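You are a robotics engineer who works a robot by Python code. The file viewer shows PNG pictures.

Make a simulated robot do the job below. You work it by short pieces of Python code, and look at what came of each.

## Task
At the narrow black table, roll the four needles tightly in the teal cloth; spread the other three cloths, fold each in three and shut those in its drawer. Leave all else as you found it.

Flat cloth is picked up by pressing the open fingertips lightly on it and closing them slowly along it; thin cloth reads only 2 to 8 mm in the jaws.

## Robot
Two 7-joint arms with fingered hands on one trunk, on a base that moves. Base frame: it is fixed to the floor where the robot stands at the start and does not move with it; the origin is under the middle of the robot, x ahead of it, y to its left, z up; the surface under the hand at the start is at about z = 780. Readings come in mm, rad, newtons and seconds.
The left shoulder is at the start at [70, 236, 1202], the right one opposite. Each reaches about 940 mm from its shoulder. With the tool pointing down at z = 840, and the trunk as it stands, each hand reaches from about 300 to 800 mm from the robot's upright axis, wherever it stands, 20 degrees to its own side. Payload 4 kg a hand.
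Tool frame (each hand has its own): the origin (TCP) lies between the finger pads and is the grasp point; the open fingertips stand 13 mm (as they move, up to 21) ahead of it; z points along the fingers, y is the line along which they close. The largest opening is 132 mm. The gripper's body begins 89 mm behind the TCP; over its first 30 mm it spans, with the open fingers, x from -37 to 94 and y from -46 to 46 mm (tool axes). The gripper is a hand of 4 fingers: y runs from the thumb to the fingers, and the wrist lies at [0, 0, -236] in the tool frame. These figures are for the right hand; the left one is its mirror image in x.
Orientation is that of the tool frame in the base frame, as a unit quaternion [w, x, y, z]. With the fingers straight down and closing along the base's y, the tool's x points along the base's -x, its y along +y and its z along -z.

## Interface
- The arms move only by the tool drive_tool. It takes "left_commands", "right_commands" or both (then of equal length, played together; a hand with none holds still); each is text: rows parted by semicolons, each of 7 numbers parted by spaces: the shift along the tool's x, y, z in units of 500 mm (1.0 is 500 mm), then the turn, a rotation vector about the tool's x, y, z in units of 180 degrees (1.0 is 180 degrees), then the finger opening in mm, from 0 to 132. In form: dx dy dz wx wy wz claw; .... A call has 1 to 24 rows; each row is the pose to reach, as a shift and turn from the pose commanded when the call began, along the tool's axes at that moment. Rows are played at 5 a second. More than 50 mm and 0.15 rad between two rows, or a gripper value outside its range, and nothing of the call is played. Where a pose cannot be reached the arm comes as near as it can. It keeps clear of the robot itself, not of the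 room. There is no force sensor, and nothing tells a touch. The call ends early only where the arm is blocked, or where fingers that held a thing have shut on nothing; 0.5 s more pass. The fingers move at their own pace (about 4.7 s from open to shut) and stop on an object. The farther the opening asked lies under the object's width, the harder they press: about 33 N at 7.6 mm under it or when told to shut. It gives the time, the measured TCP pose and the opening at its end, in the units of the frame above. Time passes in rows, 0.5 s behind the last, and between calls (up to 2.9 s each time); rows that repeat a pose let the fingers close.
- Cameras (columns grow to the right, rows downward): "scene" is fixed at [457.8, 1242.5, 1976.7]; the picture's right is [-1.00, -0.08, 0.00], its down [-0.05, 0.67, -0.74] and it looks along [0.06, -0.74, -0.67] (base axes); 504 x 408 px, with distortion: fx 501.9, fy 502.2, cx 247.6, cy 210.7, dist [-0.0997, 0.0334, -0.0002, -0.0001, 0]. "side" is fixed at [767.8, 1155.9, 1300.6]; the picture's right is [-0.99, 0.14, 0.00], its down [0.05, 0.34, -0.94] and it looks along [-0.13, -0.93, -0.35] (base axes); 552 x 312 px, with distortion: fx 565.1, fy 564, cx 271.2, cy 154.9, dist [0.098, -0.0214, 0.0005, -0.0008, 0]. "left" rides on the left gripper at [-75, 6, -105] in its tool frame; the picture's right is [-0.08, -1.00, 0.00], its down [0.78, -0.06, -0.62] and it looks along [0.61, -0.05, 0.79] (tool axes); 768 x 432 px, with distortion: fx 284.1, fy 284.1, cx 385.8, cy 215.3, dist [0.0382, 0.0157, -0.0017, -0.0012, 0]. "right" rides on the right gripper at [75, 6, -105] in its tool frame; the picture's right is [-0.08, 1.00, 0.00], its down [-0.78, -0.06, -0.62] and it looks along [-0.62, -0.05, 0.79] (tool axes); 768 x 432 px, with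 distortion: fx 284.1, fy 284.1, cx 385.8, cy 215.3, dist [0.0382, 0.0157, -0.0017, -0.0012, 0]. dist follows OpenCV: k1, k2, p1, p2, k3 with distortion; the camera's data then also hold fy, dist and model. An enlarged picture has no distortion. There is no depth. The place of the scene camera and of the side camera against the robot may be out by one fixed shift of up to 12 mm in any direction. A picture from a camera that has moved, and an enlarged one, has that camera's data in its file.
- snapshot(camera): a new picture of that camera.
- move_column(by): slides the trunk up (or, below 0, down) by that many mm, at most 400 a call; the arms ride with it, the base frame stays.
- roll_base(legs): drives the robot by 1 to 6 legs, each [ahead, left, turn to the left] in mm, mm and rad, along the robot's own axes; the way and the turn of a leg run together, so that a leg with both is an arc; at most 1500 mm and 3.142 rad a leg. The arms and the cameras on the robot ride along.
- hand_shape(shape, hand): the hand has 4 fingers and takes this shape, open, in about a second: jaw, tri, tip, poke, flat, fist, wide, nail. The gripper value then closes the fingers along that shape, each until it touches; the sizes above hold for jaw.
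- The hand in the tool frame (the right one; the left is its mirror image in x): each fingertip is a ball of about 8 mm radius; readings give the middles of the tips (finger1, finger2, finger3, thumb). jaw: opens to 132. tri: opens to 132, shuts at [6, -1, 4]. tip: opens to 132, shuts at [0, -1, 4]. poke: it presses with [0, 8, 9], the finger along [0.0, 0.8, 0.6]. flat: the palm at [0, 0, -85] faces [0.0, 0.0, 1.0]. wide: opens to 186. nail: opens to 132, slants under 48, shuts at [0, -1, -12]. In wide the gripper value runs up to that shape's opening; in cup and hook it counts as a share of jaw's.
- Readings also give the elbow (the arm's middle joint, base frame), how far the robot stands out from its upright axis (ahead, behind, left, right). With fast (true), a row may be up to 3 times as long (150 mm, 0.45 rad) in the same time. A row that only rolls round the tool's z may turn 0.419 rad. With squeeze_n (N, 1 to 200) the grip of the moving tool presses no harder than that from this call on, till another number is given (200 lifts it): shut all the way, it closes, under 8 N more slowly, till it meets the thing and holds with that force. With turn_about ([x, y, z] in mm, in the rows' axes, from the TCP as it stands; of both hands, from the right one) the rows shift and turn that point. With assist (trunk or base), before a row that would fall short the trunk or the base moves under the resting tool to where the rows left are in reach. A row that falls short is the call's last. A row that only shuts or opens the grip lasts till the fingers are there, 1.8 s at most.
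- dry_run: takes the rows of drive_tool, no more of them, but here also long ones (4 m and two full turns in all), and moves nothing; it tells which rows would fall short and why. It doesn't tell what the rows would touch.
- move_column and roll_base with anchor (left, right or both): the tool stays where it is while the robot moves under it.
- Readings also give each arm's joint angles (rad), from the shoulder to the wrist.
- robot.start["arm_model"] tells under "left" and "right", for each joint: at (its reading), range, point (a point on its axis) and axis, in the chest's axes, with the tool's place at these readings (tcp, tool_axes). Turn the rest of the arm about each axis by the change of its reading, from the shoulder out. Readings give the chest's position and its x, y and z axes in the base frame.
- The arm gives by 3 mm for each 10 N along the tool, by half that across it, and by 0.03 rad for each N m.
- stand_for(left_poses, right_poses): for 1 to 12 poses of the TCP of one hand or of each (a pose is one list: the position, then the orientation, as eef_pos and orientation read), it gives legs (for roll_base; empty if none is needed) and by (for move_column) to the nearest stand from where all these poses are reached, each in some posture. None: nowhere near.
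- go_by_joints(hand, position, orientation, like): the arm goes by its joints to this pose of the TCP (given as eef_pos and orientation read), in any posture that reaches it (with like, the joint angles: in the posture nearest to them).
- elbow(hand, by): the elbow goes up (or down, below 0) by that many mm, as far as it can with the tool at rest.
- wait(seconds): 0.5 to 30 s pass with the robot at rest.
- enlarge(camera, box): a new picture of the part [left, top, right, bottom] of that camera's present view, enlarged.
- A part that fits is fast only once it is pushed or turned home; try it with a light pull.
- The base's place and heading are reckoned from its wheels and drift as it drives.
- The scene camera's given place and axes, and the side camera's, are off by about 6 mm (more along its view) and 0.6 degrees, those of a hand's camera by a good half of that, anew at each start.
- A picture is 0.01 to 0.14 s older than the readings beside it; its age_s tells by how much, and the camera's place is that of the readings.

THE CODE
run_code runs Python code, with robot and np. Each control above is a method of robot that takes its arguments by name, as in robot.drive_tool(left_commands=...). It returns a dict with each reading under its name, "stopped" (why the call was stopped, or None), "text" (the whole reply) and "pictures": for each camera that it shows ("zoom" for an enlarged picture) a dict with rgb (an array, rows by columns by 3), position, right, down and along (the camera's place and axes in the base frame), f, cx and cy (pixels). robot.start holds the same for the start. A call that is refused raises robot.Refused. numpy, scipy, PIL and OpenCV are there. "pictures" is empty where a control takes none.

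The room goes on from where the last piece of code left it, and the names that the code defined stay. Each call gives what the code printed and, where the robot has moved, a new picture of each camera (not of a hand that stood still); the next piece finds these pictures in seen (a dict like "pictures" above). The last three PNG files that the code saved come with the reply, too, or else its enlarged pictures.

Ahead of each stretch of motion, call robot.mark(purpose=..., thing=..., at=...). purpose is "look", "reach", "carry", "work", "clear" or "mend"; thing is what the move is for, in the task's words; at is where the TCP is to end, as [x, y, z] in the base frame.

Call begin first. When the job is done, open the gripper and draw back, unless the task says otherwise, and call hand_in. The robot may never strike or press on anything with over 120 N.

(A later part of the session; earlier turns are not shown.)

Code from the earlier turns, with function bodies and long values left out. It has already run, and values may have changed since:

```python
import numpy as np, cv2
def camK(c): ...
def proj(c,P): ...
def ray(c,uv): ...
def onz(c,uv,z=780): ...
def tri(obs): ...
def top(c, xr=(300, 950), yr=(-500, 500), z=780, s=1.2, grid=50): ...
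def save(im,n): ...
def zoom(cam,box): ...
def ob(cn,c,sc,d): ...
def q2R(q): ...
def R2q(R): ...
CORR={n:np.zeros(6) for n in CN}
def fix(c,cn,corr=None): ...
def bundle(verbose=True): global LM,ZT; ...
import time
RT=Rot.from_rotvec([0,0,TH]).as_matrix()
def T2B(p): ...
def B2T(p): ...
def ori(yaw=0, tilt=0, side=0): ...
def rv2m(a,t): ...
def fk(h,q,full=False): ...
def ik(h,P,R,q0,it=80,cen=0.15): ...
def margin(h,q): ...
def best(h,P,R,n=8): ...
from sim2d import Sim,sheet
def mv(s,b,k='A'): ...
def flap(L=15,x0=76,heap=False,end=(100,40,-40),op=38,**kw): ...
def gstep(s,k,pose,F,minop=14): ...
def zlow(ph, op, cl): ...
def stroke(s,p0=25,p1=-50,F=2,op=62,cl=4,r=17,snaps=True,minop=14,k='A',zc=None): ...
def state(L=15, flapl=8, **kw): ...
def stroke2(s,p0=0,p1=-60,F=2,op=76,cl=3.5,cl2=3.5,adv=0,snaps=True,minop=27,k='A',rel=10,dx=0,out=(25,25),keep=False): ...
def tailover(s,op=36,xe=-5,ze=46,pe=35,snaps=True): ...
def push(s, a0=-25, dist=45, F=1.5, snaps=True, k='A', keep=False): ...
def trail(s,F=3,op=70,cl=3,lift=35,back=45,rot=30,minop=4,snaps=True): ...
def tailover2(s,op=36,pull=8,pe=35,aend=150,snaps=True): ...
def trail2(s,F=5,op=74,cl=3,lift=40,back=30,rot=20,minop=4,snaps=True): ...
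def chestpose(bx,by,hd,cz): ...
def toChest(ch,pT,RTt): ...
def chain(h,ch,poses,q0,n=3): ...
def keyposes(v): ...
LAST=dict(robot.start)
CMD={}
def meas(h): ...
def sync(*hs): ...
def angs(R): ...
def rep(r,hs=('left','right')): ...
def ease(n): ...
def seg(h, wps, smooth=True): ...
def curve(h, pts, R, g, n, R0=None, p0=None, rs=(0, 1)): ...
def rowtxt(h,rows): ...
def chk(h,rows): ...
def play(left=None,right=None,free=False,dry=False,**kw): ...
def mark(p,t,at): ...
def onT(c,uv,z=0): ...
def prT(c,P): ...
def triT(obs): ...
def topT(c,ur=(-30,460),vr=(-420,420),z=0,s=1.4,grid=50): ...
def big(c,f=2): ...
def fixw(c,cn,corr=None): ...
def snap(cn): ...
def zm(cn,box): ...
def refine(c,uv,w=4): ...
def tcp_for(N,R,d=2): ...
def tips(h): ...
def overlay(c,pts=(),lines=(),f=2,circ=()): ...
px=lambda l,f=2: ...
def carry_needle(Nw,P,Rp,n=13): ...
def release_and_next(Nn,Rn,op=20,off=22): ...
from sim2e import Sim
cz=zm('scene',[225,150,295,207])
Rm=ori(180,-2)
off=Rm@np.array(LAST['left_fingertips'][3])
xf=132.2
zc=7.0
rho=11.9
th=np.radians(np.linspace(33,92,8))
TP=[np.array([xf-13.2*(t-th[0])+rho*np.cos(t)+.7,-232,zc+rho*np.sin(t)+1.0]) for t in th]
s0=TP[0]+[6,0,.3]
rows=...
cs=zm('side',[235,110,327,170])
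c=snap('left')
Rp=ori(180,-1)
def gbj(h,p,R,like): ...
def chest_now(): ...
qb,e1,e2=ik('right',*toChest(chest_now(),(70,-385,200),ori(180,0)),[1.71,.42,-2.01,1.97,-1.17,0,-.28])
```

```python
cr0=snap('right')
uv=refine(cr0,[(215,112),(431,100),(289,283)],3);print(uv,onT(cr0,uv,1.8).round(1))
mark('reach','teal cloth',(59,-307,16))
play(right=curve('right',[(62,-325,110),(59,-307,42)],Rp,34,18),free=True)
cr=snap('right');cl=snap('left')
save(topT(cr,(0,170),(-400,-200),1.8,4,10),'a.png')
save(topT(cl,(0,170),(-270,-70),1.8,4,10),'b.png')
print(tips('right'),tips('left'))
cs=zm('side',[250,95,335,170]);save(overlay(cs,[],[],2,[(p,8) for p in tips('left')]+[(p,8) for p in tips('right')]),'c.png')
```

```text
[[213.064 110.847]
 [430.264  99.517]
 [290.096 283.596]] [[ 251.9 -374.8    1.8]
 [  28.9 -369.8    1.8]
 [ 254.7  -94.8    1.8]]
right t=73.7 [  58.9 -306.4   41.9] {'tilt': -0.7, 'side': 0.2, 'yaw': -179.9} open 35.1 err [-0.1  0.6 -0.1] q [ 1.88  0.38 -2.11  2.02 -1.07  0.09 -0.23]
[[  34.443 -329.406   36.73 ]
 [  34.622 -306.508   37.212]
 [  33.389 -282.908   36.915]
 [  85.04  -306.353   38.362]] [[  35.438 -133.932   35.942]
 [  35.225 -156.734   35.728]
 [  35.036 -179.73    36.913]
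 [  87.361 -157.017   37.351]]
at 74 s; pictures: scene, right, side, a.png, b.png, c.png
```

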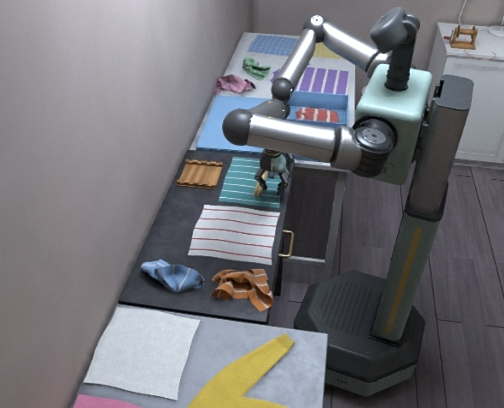

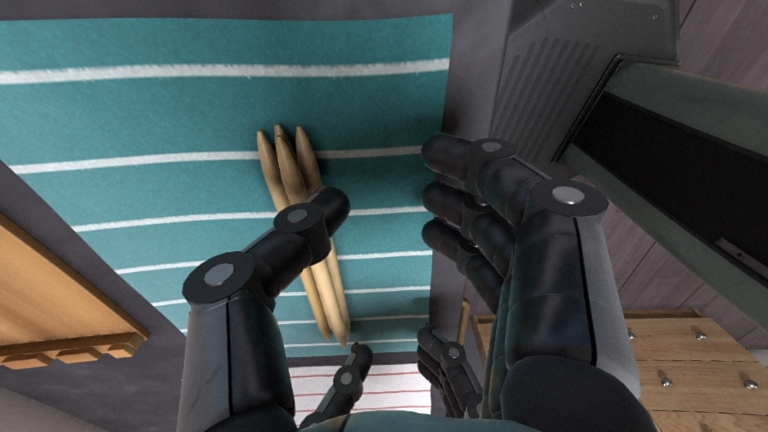

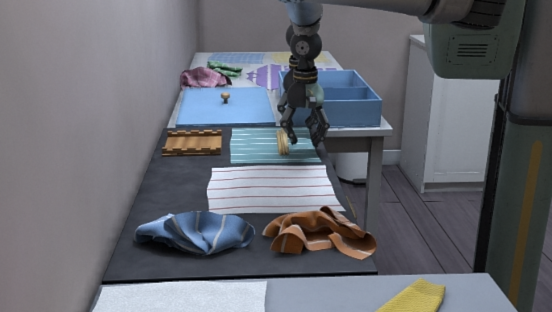

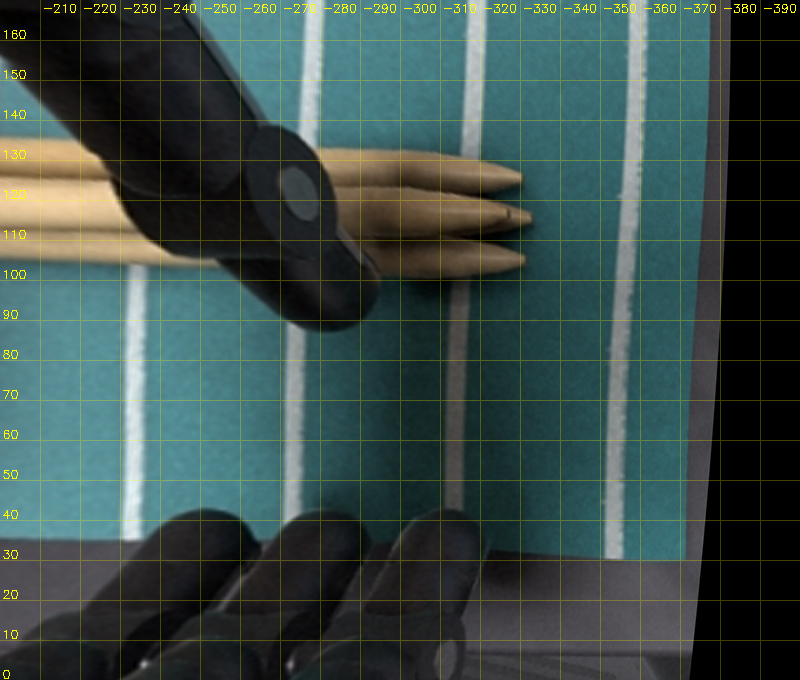

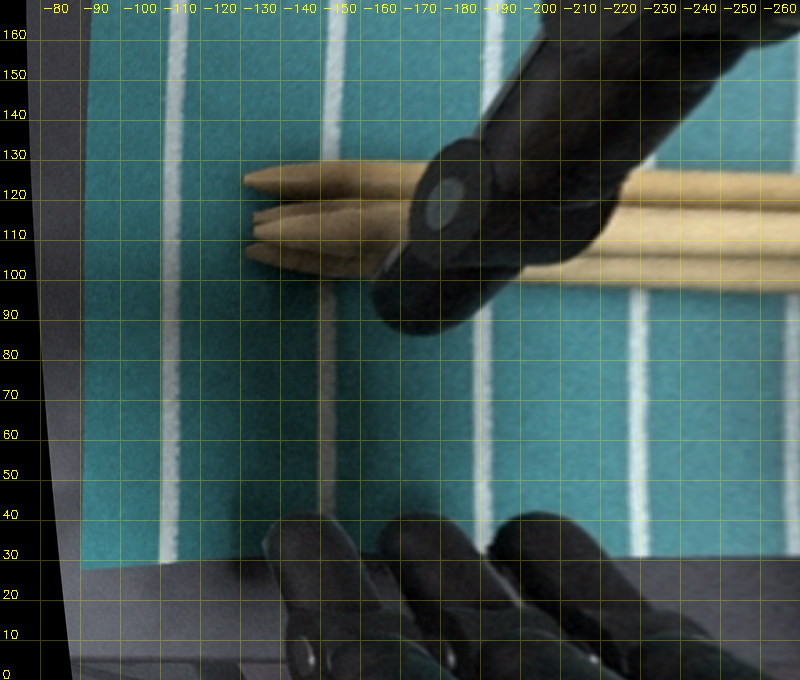

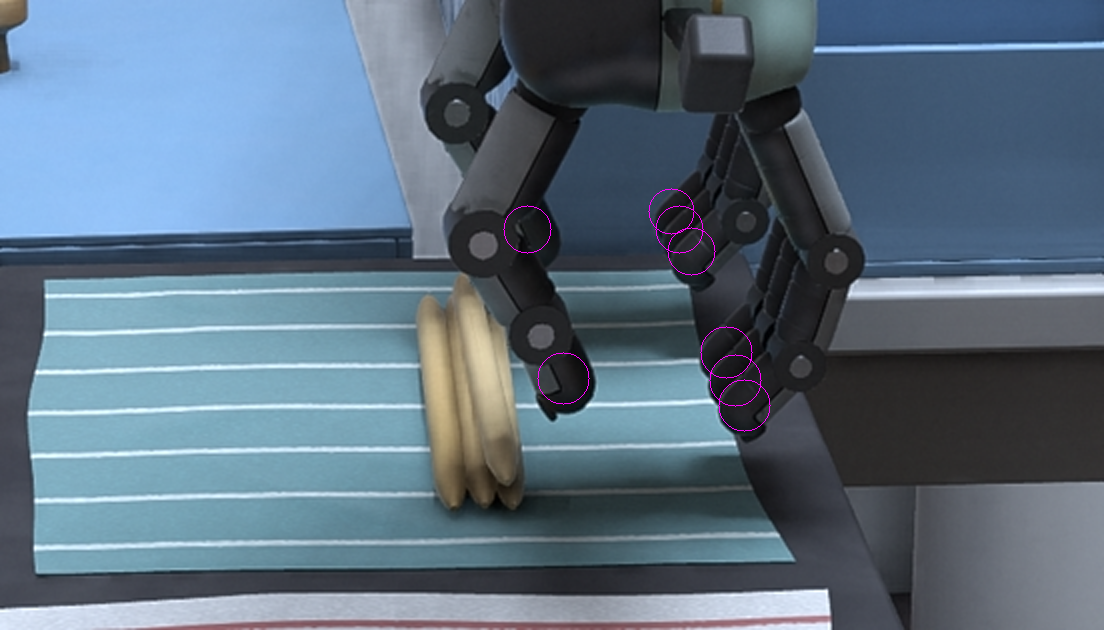

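```python
BIAS={'left':np.array([-.5,0,-.5]),'right':np.array([-3.,0,-2.5])}
CORR['right'][3]+=2.1
def meas(h): return B2T(LAST[h+'_eef_pos'])+BIAS[h],RT.T@q2R(LAST[h+'_orientation'])
_fixw=fixw
def fixw(c,cn,corr=None):
    d=_fixw(c,cn,corr)
    if cn in BIAS: d['position']=d['position']+RT@BIAS[cn]
    return d
sync()
mark('reach','teal cloth',(60,-157,16))
play(left=curve('left',[(60,-157,22),(60,-157,15.8)],Rp,34,6),right=curve('right',[(57.5,-307,22),(57.5,-307,15.8)],Rp,34,6))
print(tips('right'),tips('left'))
cs=zm('side',[250,95,335,170]);save(overlay(cs,[],[],2,[(p,8) for p in tips('left')]+[(p,8) for p in tips('right')]),'c.png')
```

```text
left t=75.2 [  59.9 -156.8   16.7] {'tilt': -1.1, 'side': 0.3, 'yaw': 179.7} open 35.1 err [-0.1  0.2  0.9] q [ 1.69  0.31 -1.96  2.01 -1.2  -0.03  0.33]
right t=75.2 [  57.6 -306.3   17.5] {'tilt': -1.1, 'side': 0.1, 'yaw': -179.9} open 35.1 err [0.1 0.7 1.7] q [ 1.84  0.36 -2.15  1.98 -1.03  0.07 -0.24]
[[  33.102 -329.272   12.541]
 [  33.283 -306.372   12.982]
 [  32.048 -282.773   12.653]
 [  83.709 -306.215   13.779]] [[  34.985 -134.058   12.31 ]
 [  34.542 -156.854   11.907]
 [  34.127 -179.857   12.904]
 [  86.678 -157.674   13.36 ]]
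at 75 s; pictures: scene, right, left, side, c.png
```

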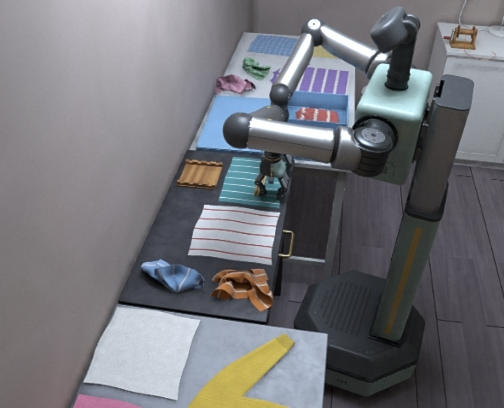

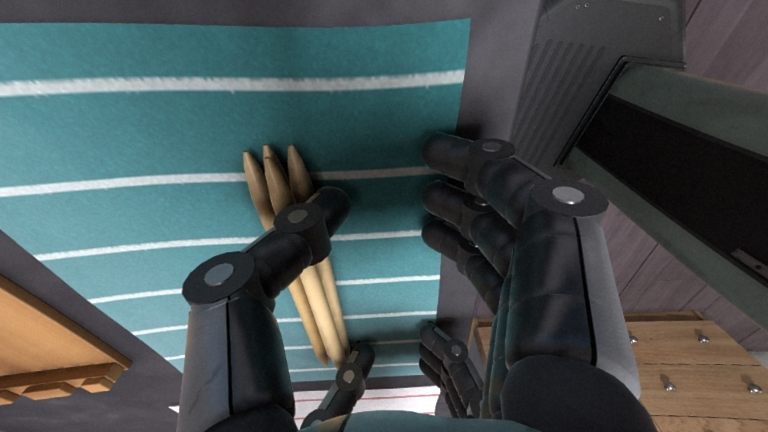

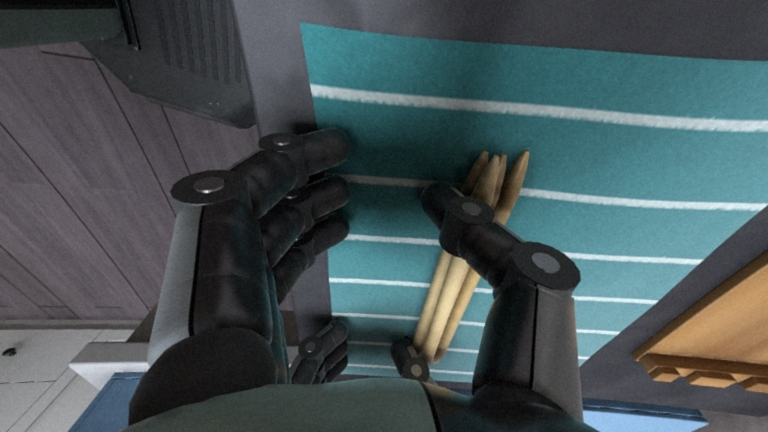

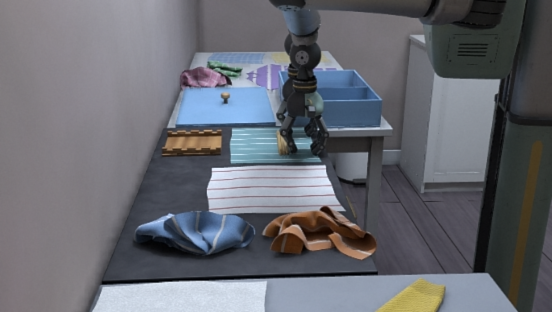

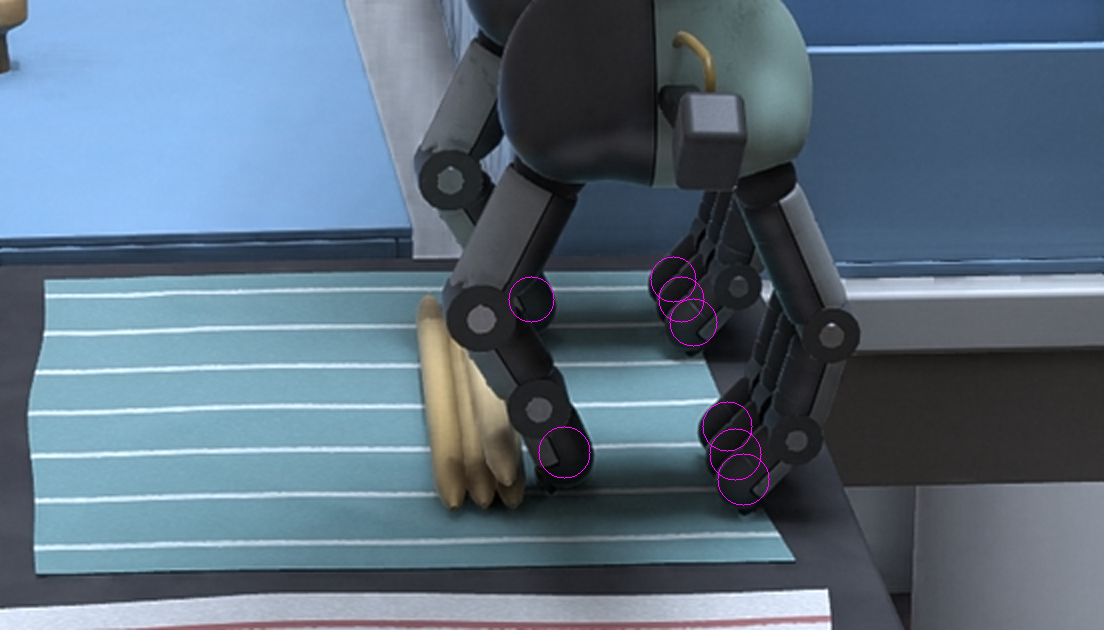

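```python
def pinchrows(h,op0,du,dz=0,step=4.2):
    p0,R=CMD[h];ops=list(np.arange(op0-step,12.5,-step));rows=[]
    for o in ops: rows.append((p0+np.array(du)*(op0-o)/op0+[0,0,dz],R,o))
    for f in(.75,.9,1): rows.append((p0+np.array(du)*max(f,(op0-ops[-1])/op0)+[0,0,dz],R,0))
    return rows+[rows[-1]]*2
mark('reach','teal cloth',(73,-157,16))
play(left=pinchrows('left',34,[13,0,0],-.5),right=pinchrows('right',34,[13,0,0]),squeeze_n=20)
print(LAST['left_fingertips'],LAST['right_fingertips'])
cs=zm('side',[250,105,335,170]);save(big(cs,2),'c.png')
```

```text
left t=77.7 [  72.6 -157.3   17.1] {'tilt': -1.1, 'side': 0.2, 'yaw': 179.7} open 0.0 err [-0.4 -0.3  1.8] q [ 1.69  0.32 -1.96  1.98 -1.2  -0.01  0.29]
right t=77.7 [  70.8 -306.8   19.4] {'tilt': -1.3, 'side': 0.1, 'yaw': -179.9} open 0.0 err [0.3 0.2 3.6] q [ 1.84  0.35 -2.15  1.93 -1.04  0.09 -0.27]
[[-23.1, 3.1, 5.9], [-0.5, 6.6, 6.4], [22.6, 3.0, 4.9], [0.1, -5.8, 3.2]] [[22.8, 1.6, 5.1], [0.5, 6.7, 6.7], [-23.1, 0.1, 5.1], [0.5, -5.9, 5.7]]
at 78 s; pictures: scene, right, left, side, c.png
```

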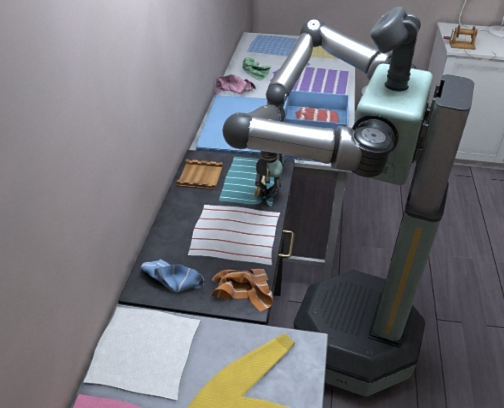

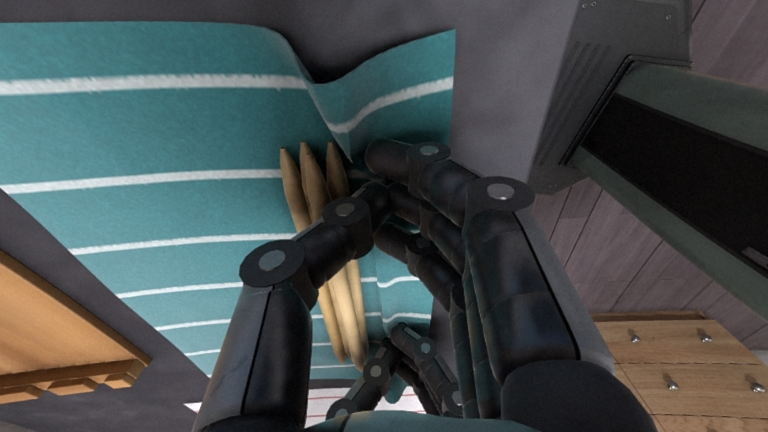

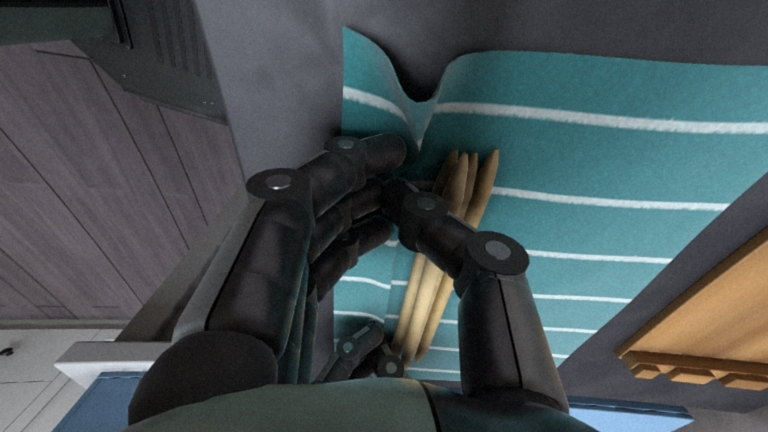

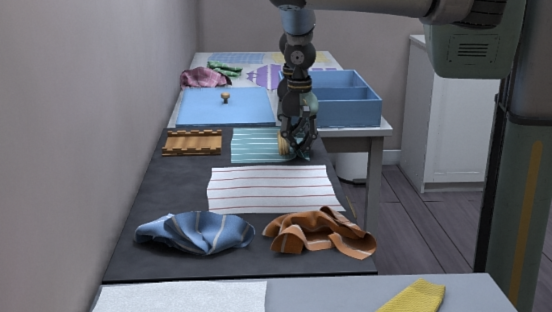

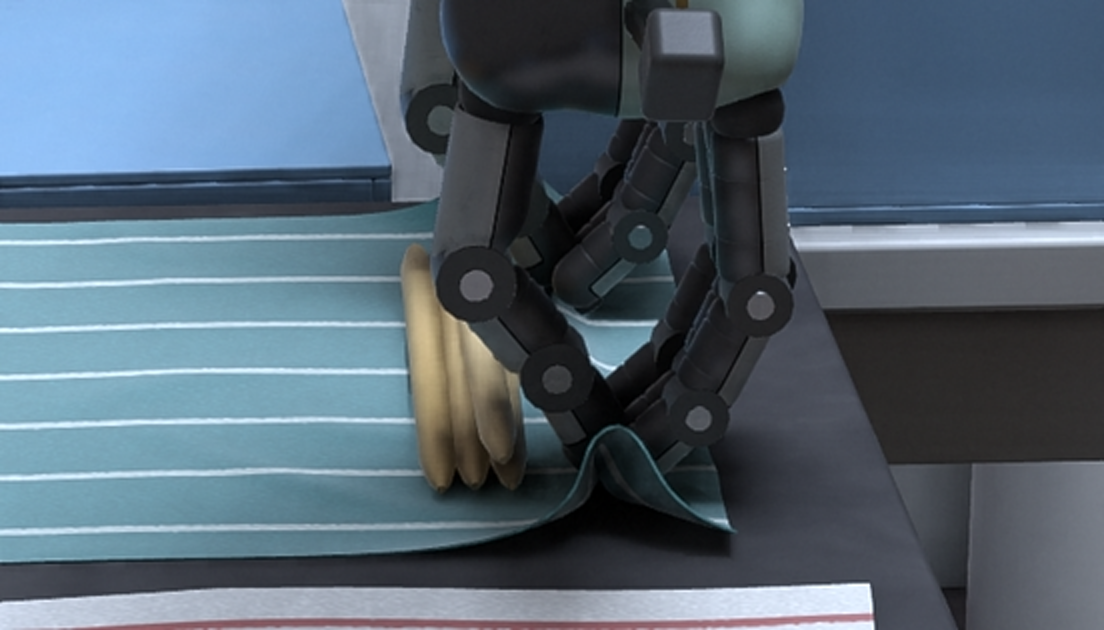

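```python
mark('work','teal cloth',(100,-157,45))
def both(fn,**kw): return play(left=fn('left'),right=fn('right'),**kw)
both(lambda h:curve(h,[CMD[h][0]+[1,0,9],CMD[h][0]+[5,0,19]],ori(180,-5),0,5),free=True)
print(LAST['left_fingertips'],LAST['right_fingertips'])
cs=zm('side',[250,105,335,170]);save(big(cs,2),'c.png')
```

```text
left t=80.1 [  77.4 -157.4   34.1] {'tilt': -5.0, 'side': 0.1, 'yaw': 179.6} open 0.0 err [-0.6 -0.4 -0.2] q [ 1.71  0.35 -1.93  1.94 -1.21  0.1   0.23]
right t=80.1 [  76.  -306.6   35.2] {'tilt': -5.3, 'side': 0.0, 'yaw': -179.9} open 0.0 err [0.5 0.4 0.4] q [ 1.86  0.33 -2.13  1.87 -1.08  0.22 -0.31]
[[-23.0, 2.3, 5.6], [0.1, 7.9, 6.8], [22.6, 3.0, 4.9], [0.1, -5.8, 3.2]] [[23.1, 3.8, 4.6], [0.1, 8.6, 7.1], [-22.8, 2.9, 4.8], [-0.7, -6.1, 3.0]]
at 80 s; pictures: scene, right, left, side, c.png
```

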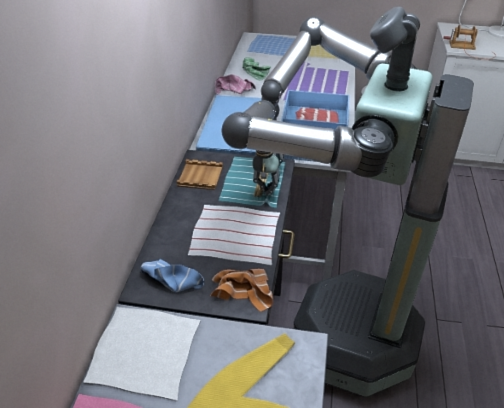

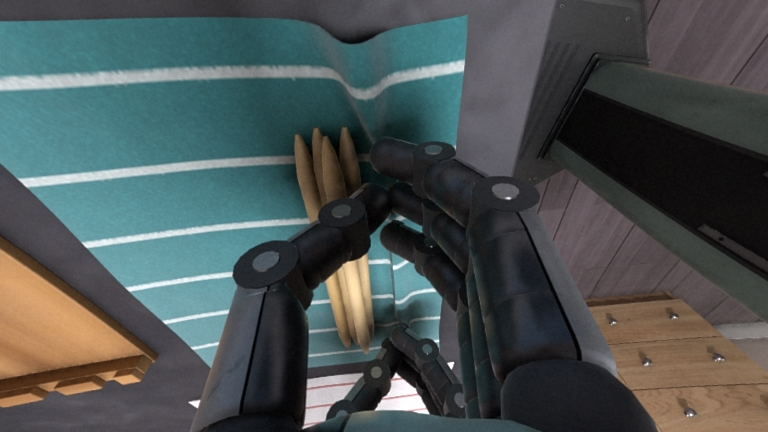

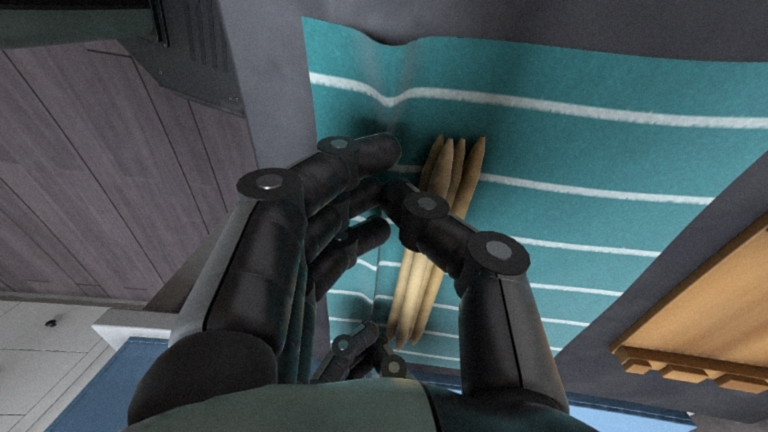

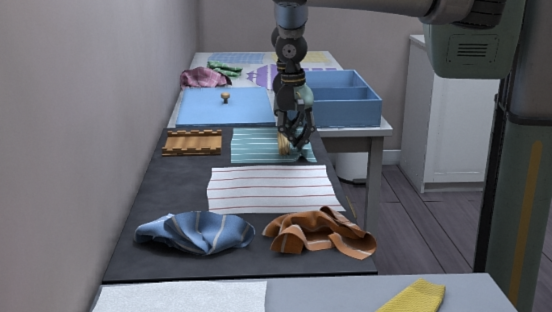

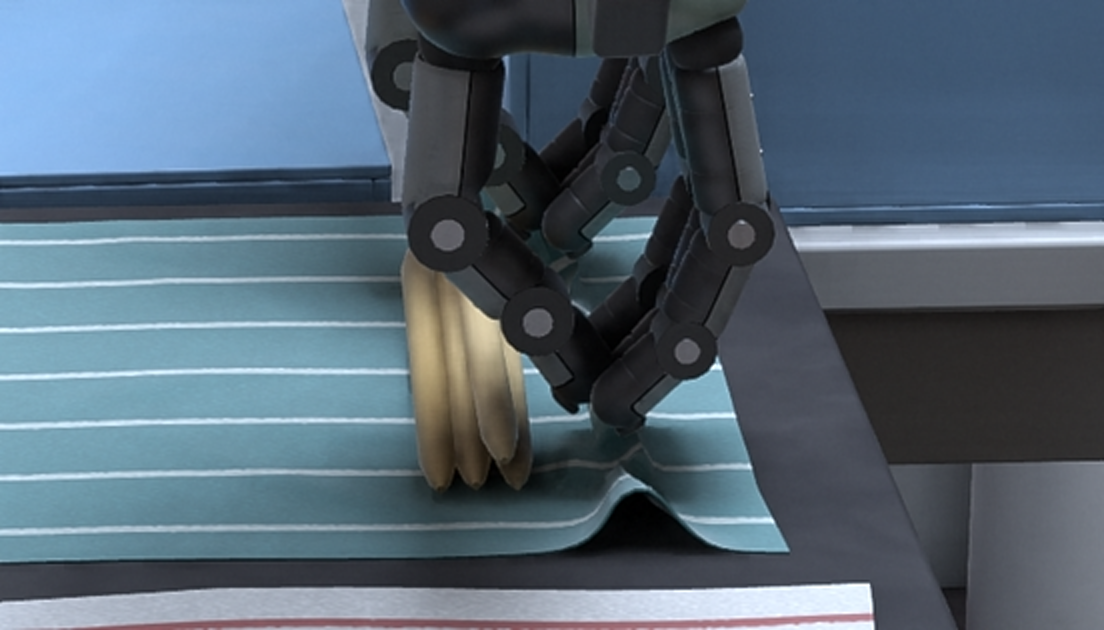

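```python
a=zm('side',[285,135,330,168]);save(big(a,2),'a.png');print(a['f'])
b=zm('left',[290,0,500,150]);save(big(b,1.5),'b.png')
cr=zm('right',[270,0,490,160]);save(big(cr,1.5),'c.png')
```

```text
5382.2
at 83 s; pictures: a.png, b.png, c.png
```

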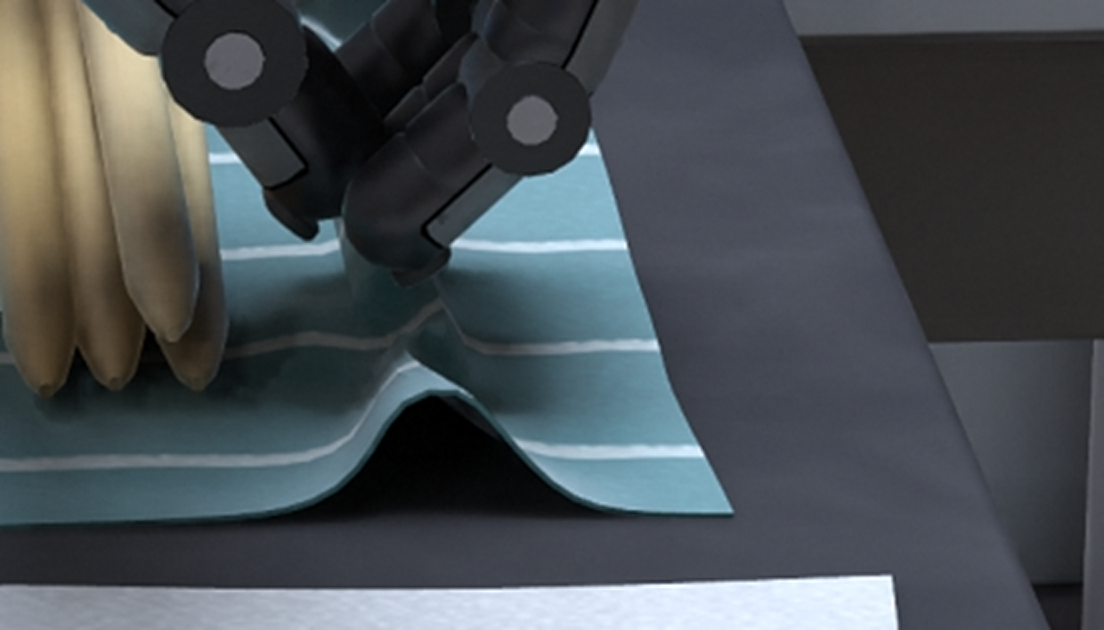

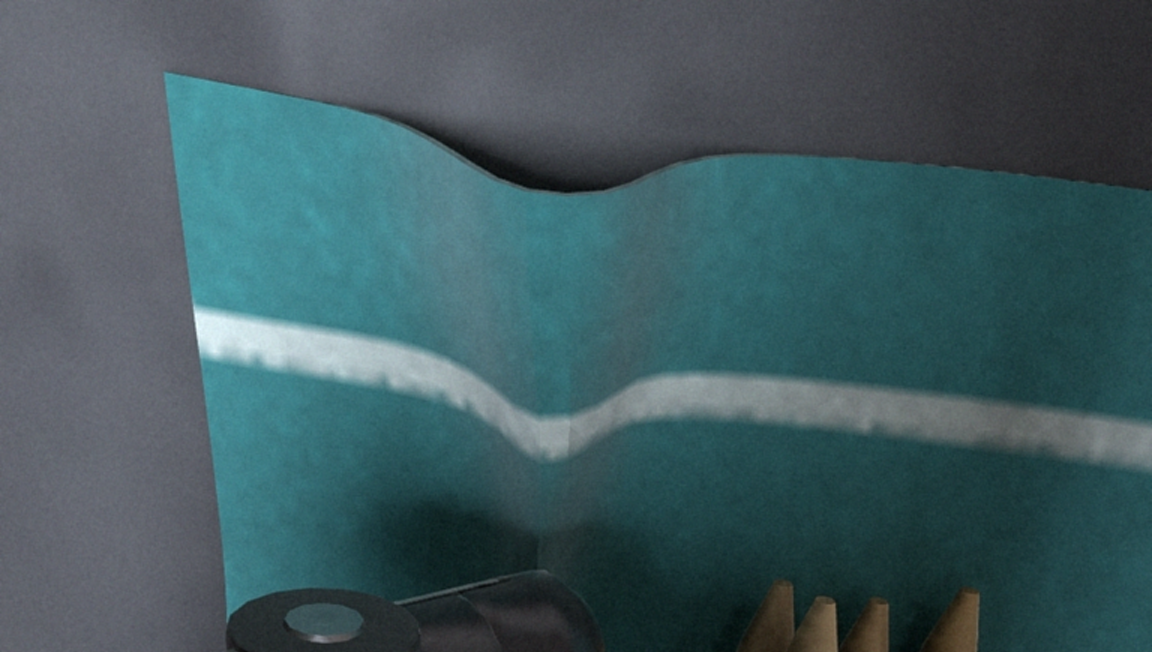

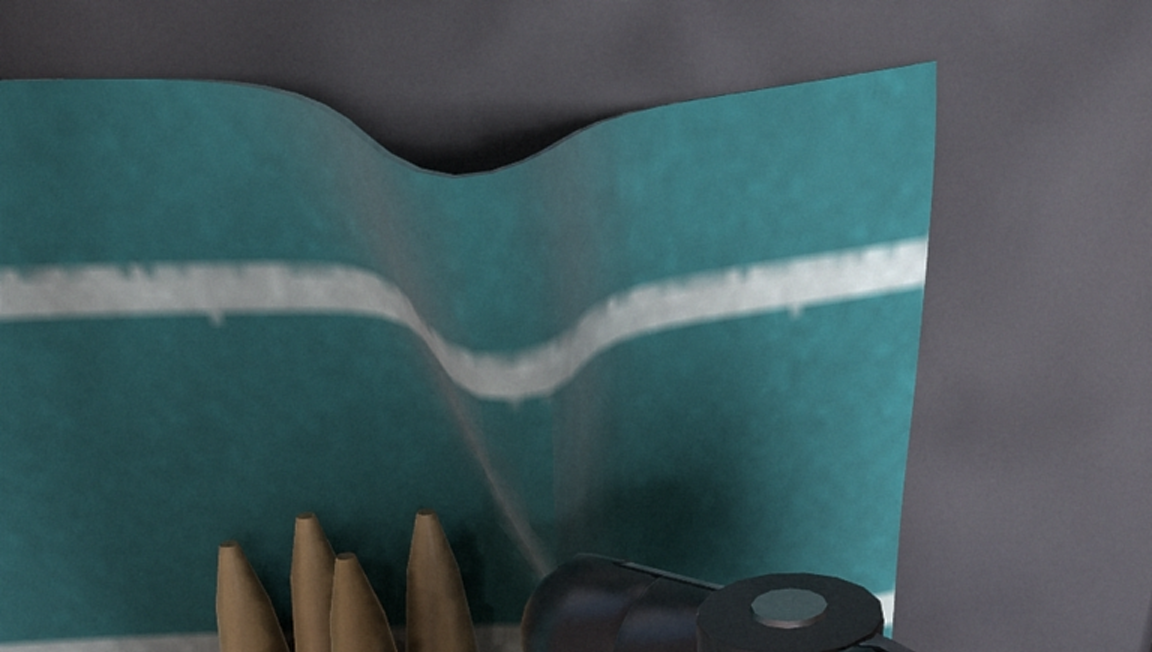

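```python
print(meas('left')[0].round(1), meas('right')[0].round(1))
def state10(L=8,ex=12,**kw):
    s=Sim([(0,0)],L=L,**kw);t=s.t;r=5+t/2+.15
    cs_=np.array([[0,0],[10.05,0],[20.1,0],[5.02,8.7]])+[0,t+5]
    arc=lambda c,a,b,n=10:[c+r*np.array([np.cos(q),np.sin(q)]) for q in np.radians(np.linspace(a,b,n))]
    pts=[(400,t/2),(0,t/2)]+arc(cs_[0],-90,-210)+arc(cs_[3],150,60)+arc(cs_[2],60,20)+[np.array([28.5,t*1.6+1.5]),np.array([31,t*1.55]),np.array([80,t*1.55])]
    pts=np.array(pts,float);sl=np.r_[0,np.cumsum(np.linalg.norm(np.diff(pts,axis=0),axis=1))]
    q=400+61+ex-np.arange(s.N)*s.l0
    s.x=np.c_[np.interp(q,sl,pts[:,0]),np.interp(q,sl,pts[:,1])];s.n=np.c_[cs_,np.zeros(4)];s.M=4;s.rest(40);return s
def fing(x,z,op=100): return (x+op/2+8,z+5,0,op)
def rise(s,z0=13,z1=29,D=30,D2=16,snaps=True):
    xr=s.n[:,0].min();x0=xr-13-2*s.t*(1+(s.wind()>560))+1
    s.h['A']=np.array(fing(x0-10,z0+15),float);mv(s,fing(x0-10,z0));mv(s,fing(x0,z0));F=0
    for f in np.linspace(0,1,7)[1:]: mv(s,fing(x0+D*(1-np.cos(f*np.pi/2))*.5+D*.5*f,z0+(z1-z0)*np.sin(f*np.pi/2)));F=max(F,s.F.get(('A',0),0))
    if snaps:s.snap('F%.0f'%F)
    for f in(.33,.66,1): mv(s,fing(x0+D+D2*f,z1));F=max(F,s.F.get(('A',0),0))
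    if snaps:s.snap('F%.0f'%F)
    mv(s,fing(x0+D+D2,z1+25));s.drop('A');s.rest(30);s.snap('free')
t0=time.time();rows=[]
for L,ex in((7,2),(7,12),(10,2),(10,12)):
    s=state10(L,ex,mcn=.8,mnn=.5);s.snap()
    for i in range(5): rise(s,z1=27+i*.8,snaps=i<1)
    rows.append(s.frames)
print(time.time()-t0)
save(sheet(rows,8),'sim.png')
```

```text
[  77.4 -157.4   34.1] [  76.  -306.6   35.2]
15.904321432113647
at 83 s; pictures: sim.png
```

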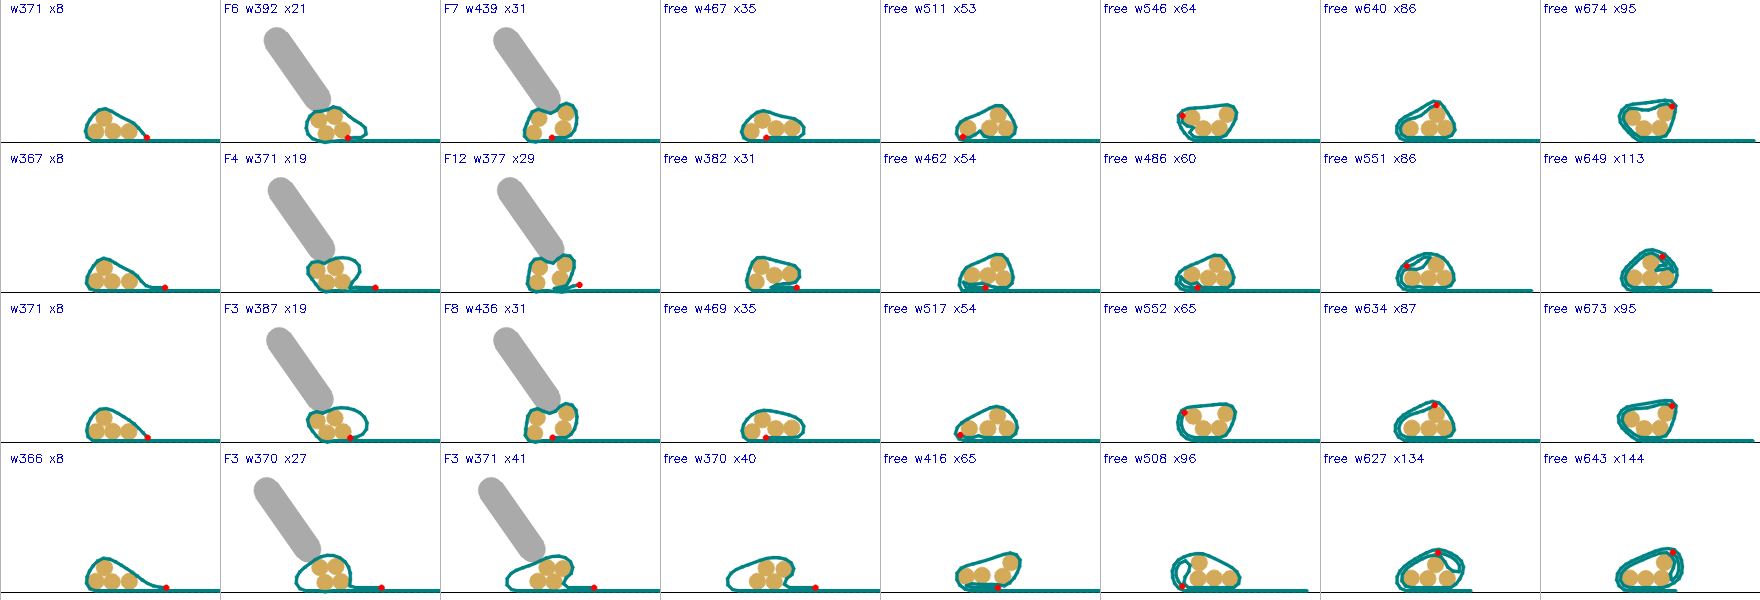

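```python
def flap10(L=8,end=(14,34,-20),exit=(30,8),op=38,**kw):
    x0=73;s=Sim([(x0,0),(x0+10.05,0),(x0+20.1,0),(x0+5.02,8.7)],L=L,**kw);s.rest(10);xm=2+8+op/2;zz=12.3+s.t-.5
    s.h['A']=np.array([xm,17,-4,op]);mv(s,(xm,zz,-1.7,op))
    for o in np.arange(op,1.4,-.5):
        if o>op-2: s.x[:,1]+=1.2*np.exp(-((s.x[:,0]-xm)/12)**2)
        s.step({'A':(xm+(op-o)/2,zz,-1.7-(op-o)*.08,o)})
    xm+=op/2-1;s.snap('pinch')
    mv(s,(xm+8,26,-8,1.5));mv(s,(x0-6,36,-14,1.5));s.snap();e=np.array([x0+end[0],end[1],end[2]]);mv(s,(*e,1.5));s.snap()
    mv(s,(e[0]+6,e[1]+1,e[2],14));s.snap();mv(s,(e[0]+6+exit[0],e[1]+1+exit[1],e[2],14));s.snap();s.drop('A');s.rest(50);s.snap('free')
    return s
t0=time.time();rows=[]
for L in(7,9,11):
  for end,ex in(((8,36,-20),(36,-3)),((4,40,-10),(0,30))):
    s=flap10(L,end,ex,mcn=.8,mnn=.5)
    for i in range(2): rise(s,z1=28+i*.8,snaps=False)
    rows.append(s.frames)
print(time.time()-t0)
save(sheet(rows,8),'sim.png')
```

```text
12.518635988235474
at 83 s; pictures: sim.png
```

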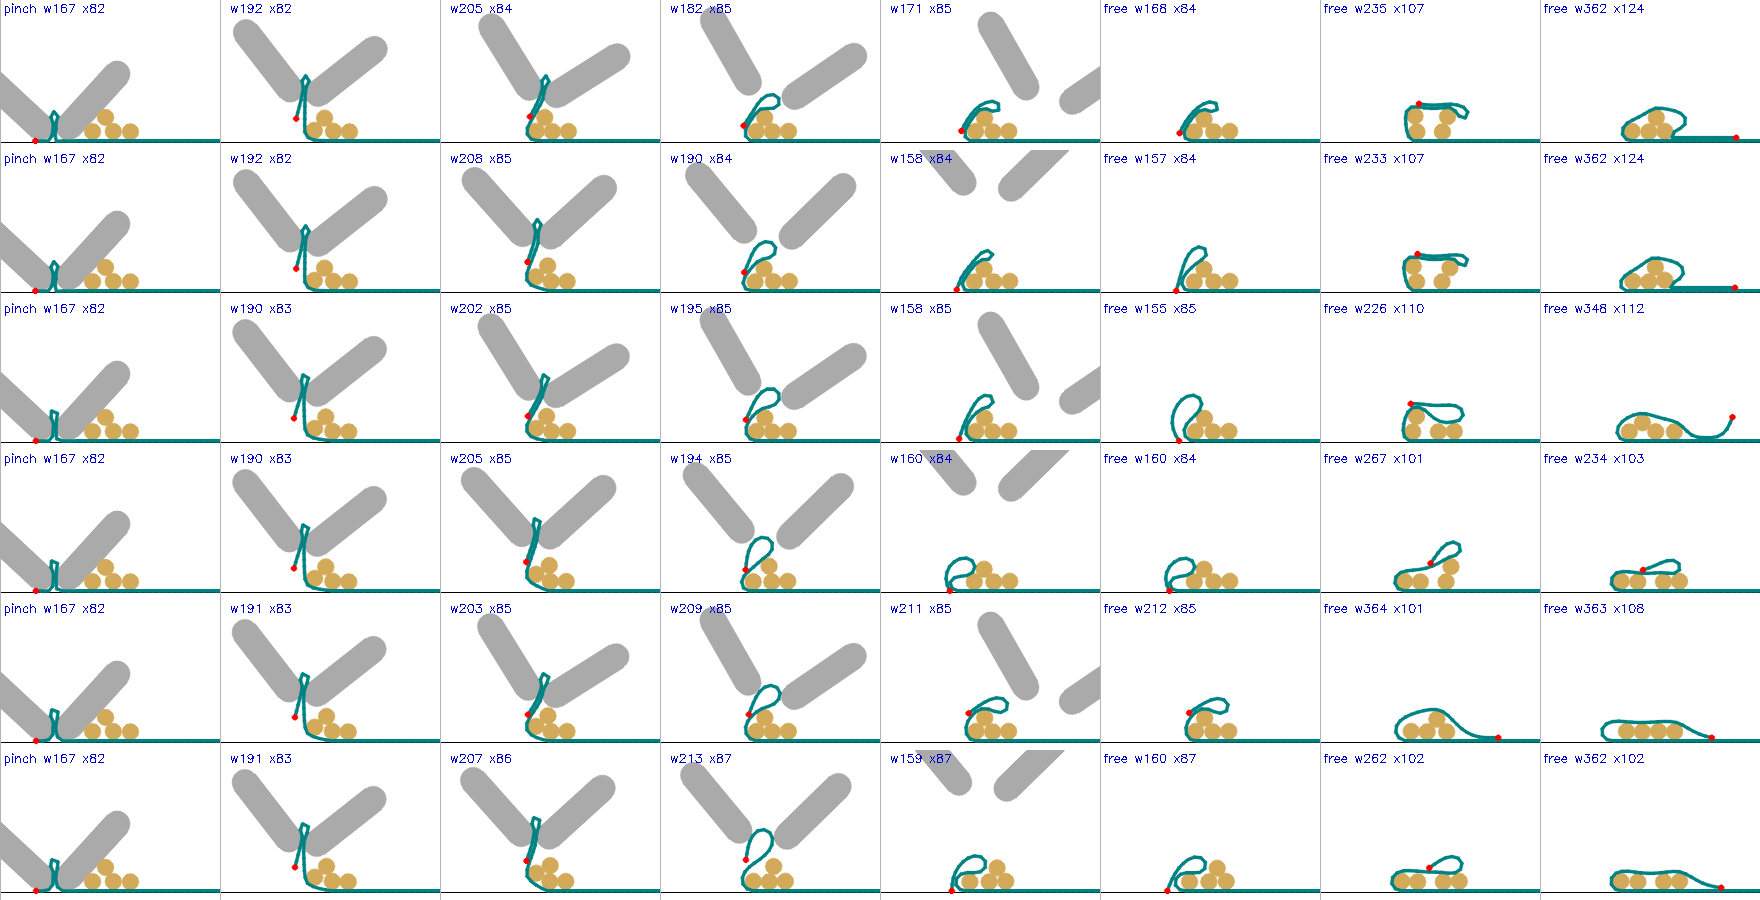

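```python
t0=time.time();rows=[]
for L in(7,9,12):
  for kw in(dict(mcn=.8,mnn=.5,mcc=.7),dict(mcn=.5,mnn=.4,mcc=.45,mf=.9)):
    fr=[]
    for ex in(-12,-5,1,6):
        s=state10(L,ex,**kw);s.snap(f'L{L} ex{ex}');rise(s,z1=27.5,snaps=False);fr+=s.frames
    rows.append(fr)
print(time.time()-t0)
save(sheet(rows,8),'sim.png')
```

```text
16.976694583892822
at 83 s; pictures: sim.png
```

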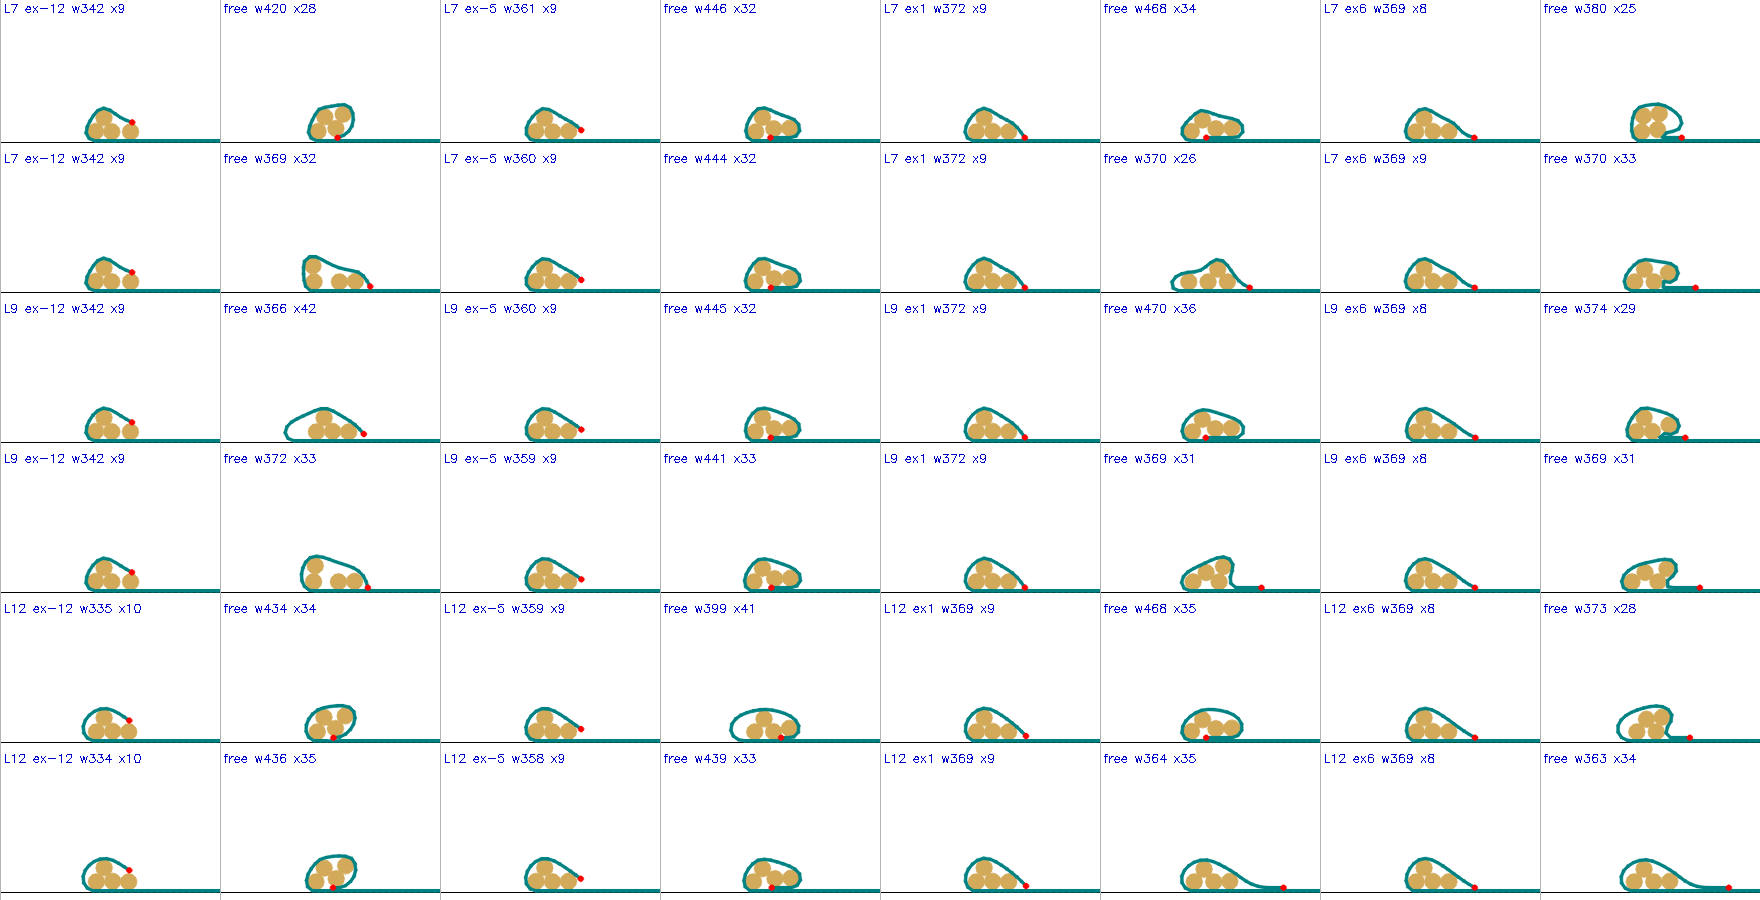

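```python
cr=snap('right');cl=snap('left')
save(np.hstack([topT(cl,(-20,150),(-260,-70),1.8,3.6,10),topT(cr,(-20,150),(-400,-210),1.8,3.6,10)]),'a.png')
def reach_tab(poses,shifts):
    bx,by,hd=LAST['robot x, y, heading']
    for back,lat,dh,cz in shifts:
        ch=chestpose(bx-back*np.cos(hd)-lat*np.sin(hd),by-back*np.sin(hd)+lat*np.cos(hd),hd+np.radians(dh),cz);s=''
        for h in('left','right'):
            c=chain(h,ch,poses(h),LAST[h+'_joint angles']);s+=' '+h+str([round(float(margin(h,a)),2) if e<2 and e2<1 else -round(e) for a,e,e2 in c])
        print(back,lat,dh,cz,s)
VH={'left':-157,'right':-307}
poses=lambda h:[((20,VH[h],20),ori(180,15)),((-15,VH[h],5),ori(180,30)),((-15,VH[h],5),ori(180,45)),((20,VH[h],40),ori(180,15)),((60,VH[h],35),ori(180,-20)),((230,VH[h],30),ori(180,0))]
reach_tab(poses,[(0,0,0,1200),(0,0,0,1300),(70,0,0,1200),(70,0,0,1280),(110,0,0,1200),(110,0,0,1260)])
```

```text
0 0 0 1200  left[0.26, 0.02, -59, 0.23, 0.33, 0.28] right[0.2, 0.02, -54, 0.17, 0.25, 0.26]
0 0 0 1300  left[0.23, 0.02, -82, 0.23, 0.32, 0.29] right[0.3, 0.26, 0.06, 0.29, 0.24, 0.26]
70 0 0 1200  left[0.27, 0.15, -29, 0.29, 0.3, 0.24] right[0.3, 0.19, 0.13, 0.28, 0.21, 0.23]
70 0 0 1280  left[0.26, 0.1, -40, 0.26, 0.3, 0.24] right[0.33, 0.37, 0.35, 0.19, -59, 0.28]
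110 0 0 1200  left[0.26, 0.17, -7, 0.28, 0.27, 0.21] right[0.31, 0.3, 0.21, 0.29, 0.17, -64]
110 0 0 1260  left[0.27, 0.14, -8, 0.27, 0.25, 0.27] right[0.33, 0.42, 0.36, 0.3, 0.16, -110]
at 85 s; pictures: a.png
```

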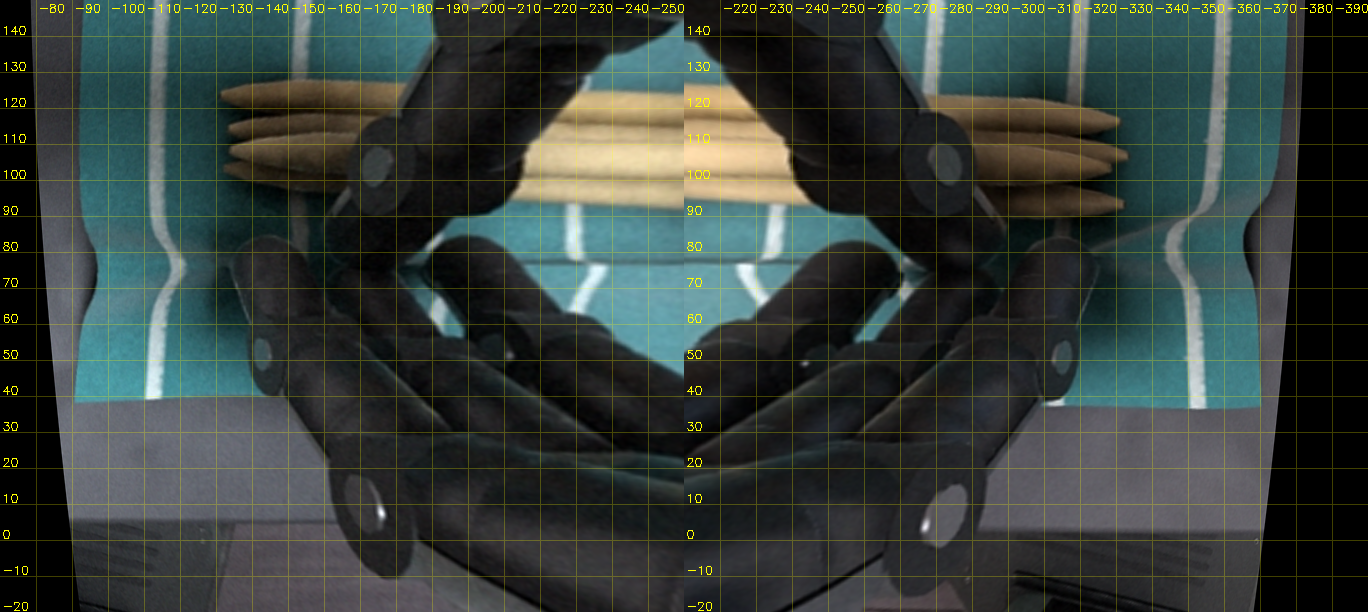

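```python
R18=ori(180,18);U0={'left':59.+11.7,'right':57.+11.7}
mark('mend','teal cloth',(U0['left'],-157,20))
both(lambda h:curve(h,[(U0[h],VH[h],31),(U0[h],VH[h],20.2)],R18,15,7,rs=(0,.7)))
print(tips('left').round(1),tips('right').round(1))
cs=zm('side',[260,115,335,170]);save(big(cs,1.8),'c.png')
```

```text
left t=87.2 [  71.  -158.1   20.1] {'tilt': 17.9, 'side': -0.1, 'yaw': 179.9} open 15.1 err [ 0.3 -1.1 -0.1] q [ 1.78  0.14 -2.07  2.16 -1.26 -0.34  0.65]
right t=87.2 [  67.7 -307.4   20.9] {'tilt': 18.0, 'side': -0.0, 'yaw': 179.8} open 14.9 err [-1.  -0.4  0.7] q [ 1.84  0.41 -2.18  2.21 -0.99 -0.39 -0.12]
[[  58.8 -134.6   10. ]
 [  58.3 -158.4   11.2]
 [  58.4 -181.5    9.6]
 [  88.5 -158.2   22.4]] [[  55.8 -330.1   12. ]
 [  55.6 -307.4   11.8]
 [  55.7 -285.3   11.8]
 [  84.6 -307.6   23.1]]
at 87 s; pictures: scene, right, left, side, c.png
```

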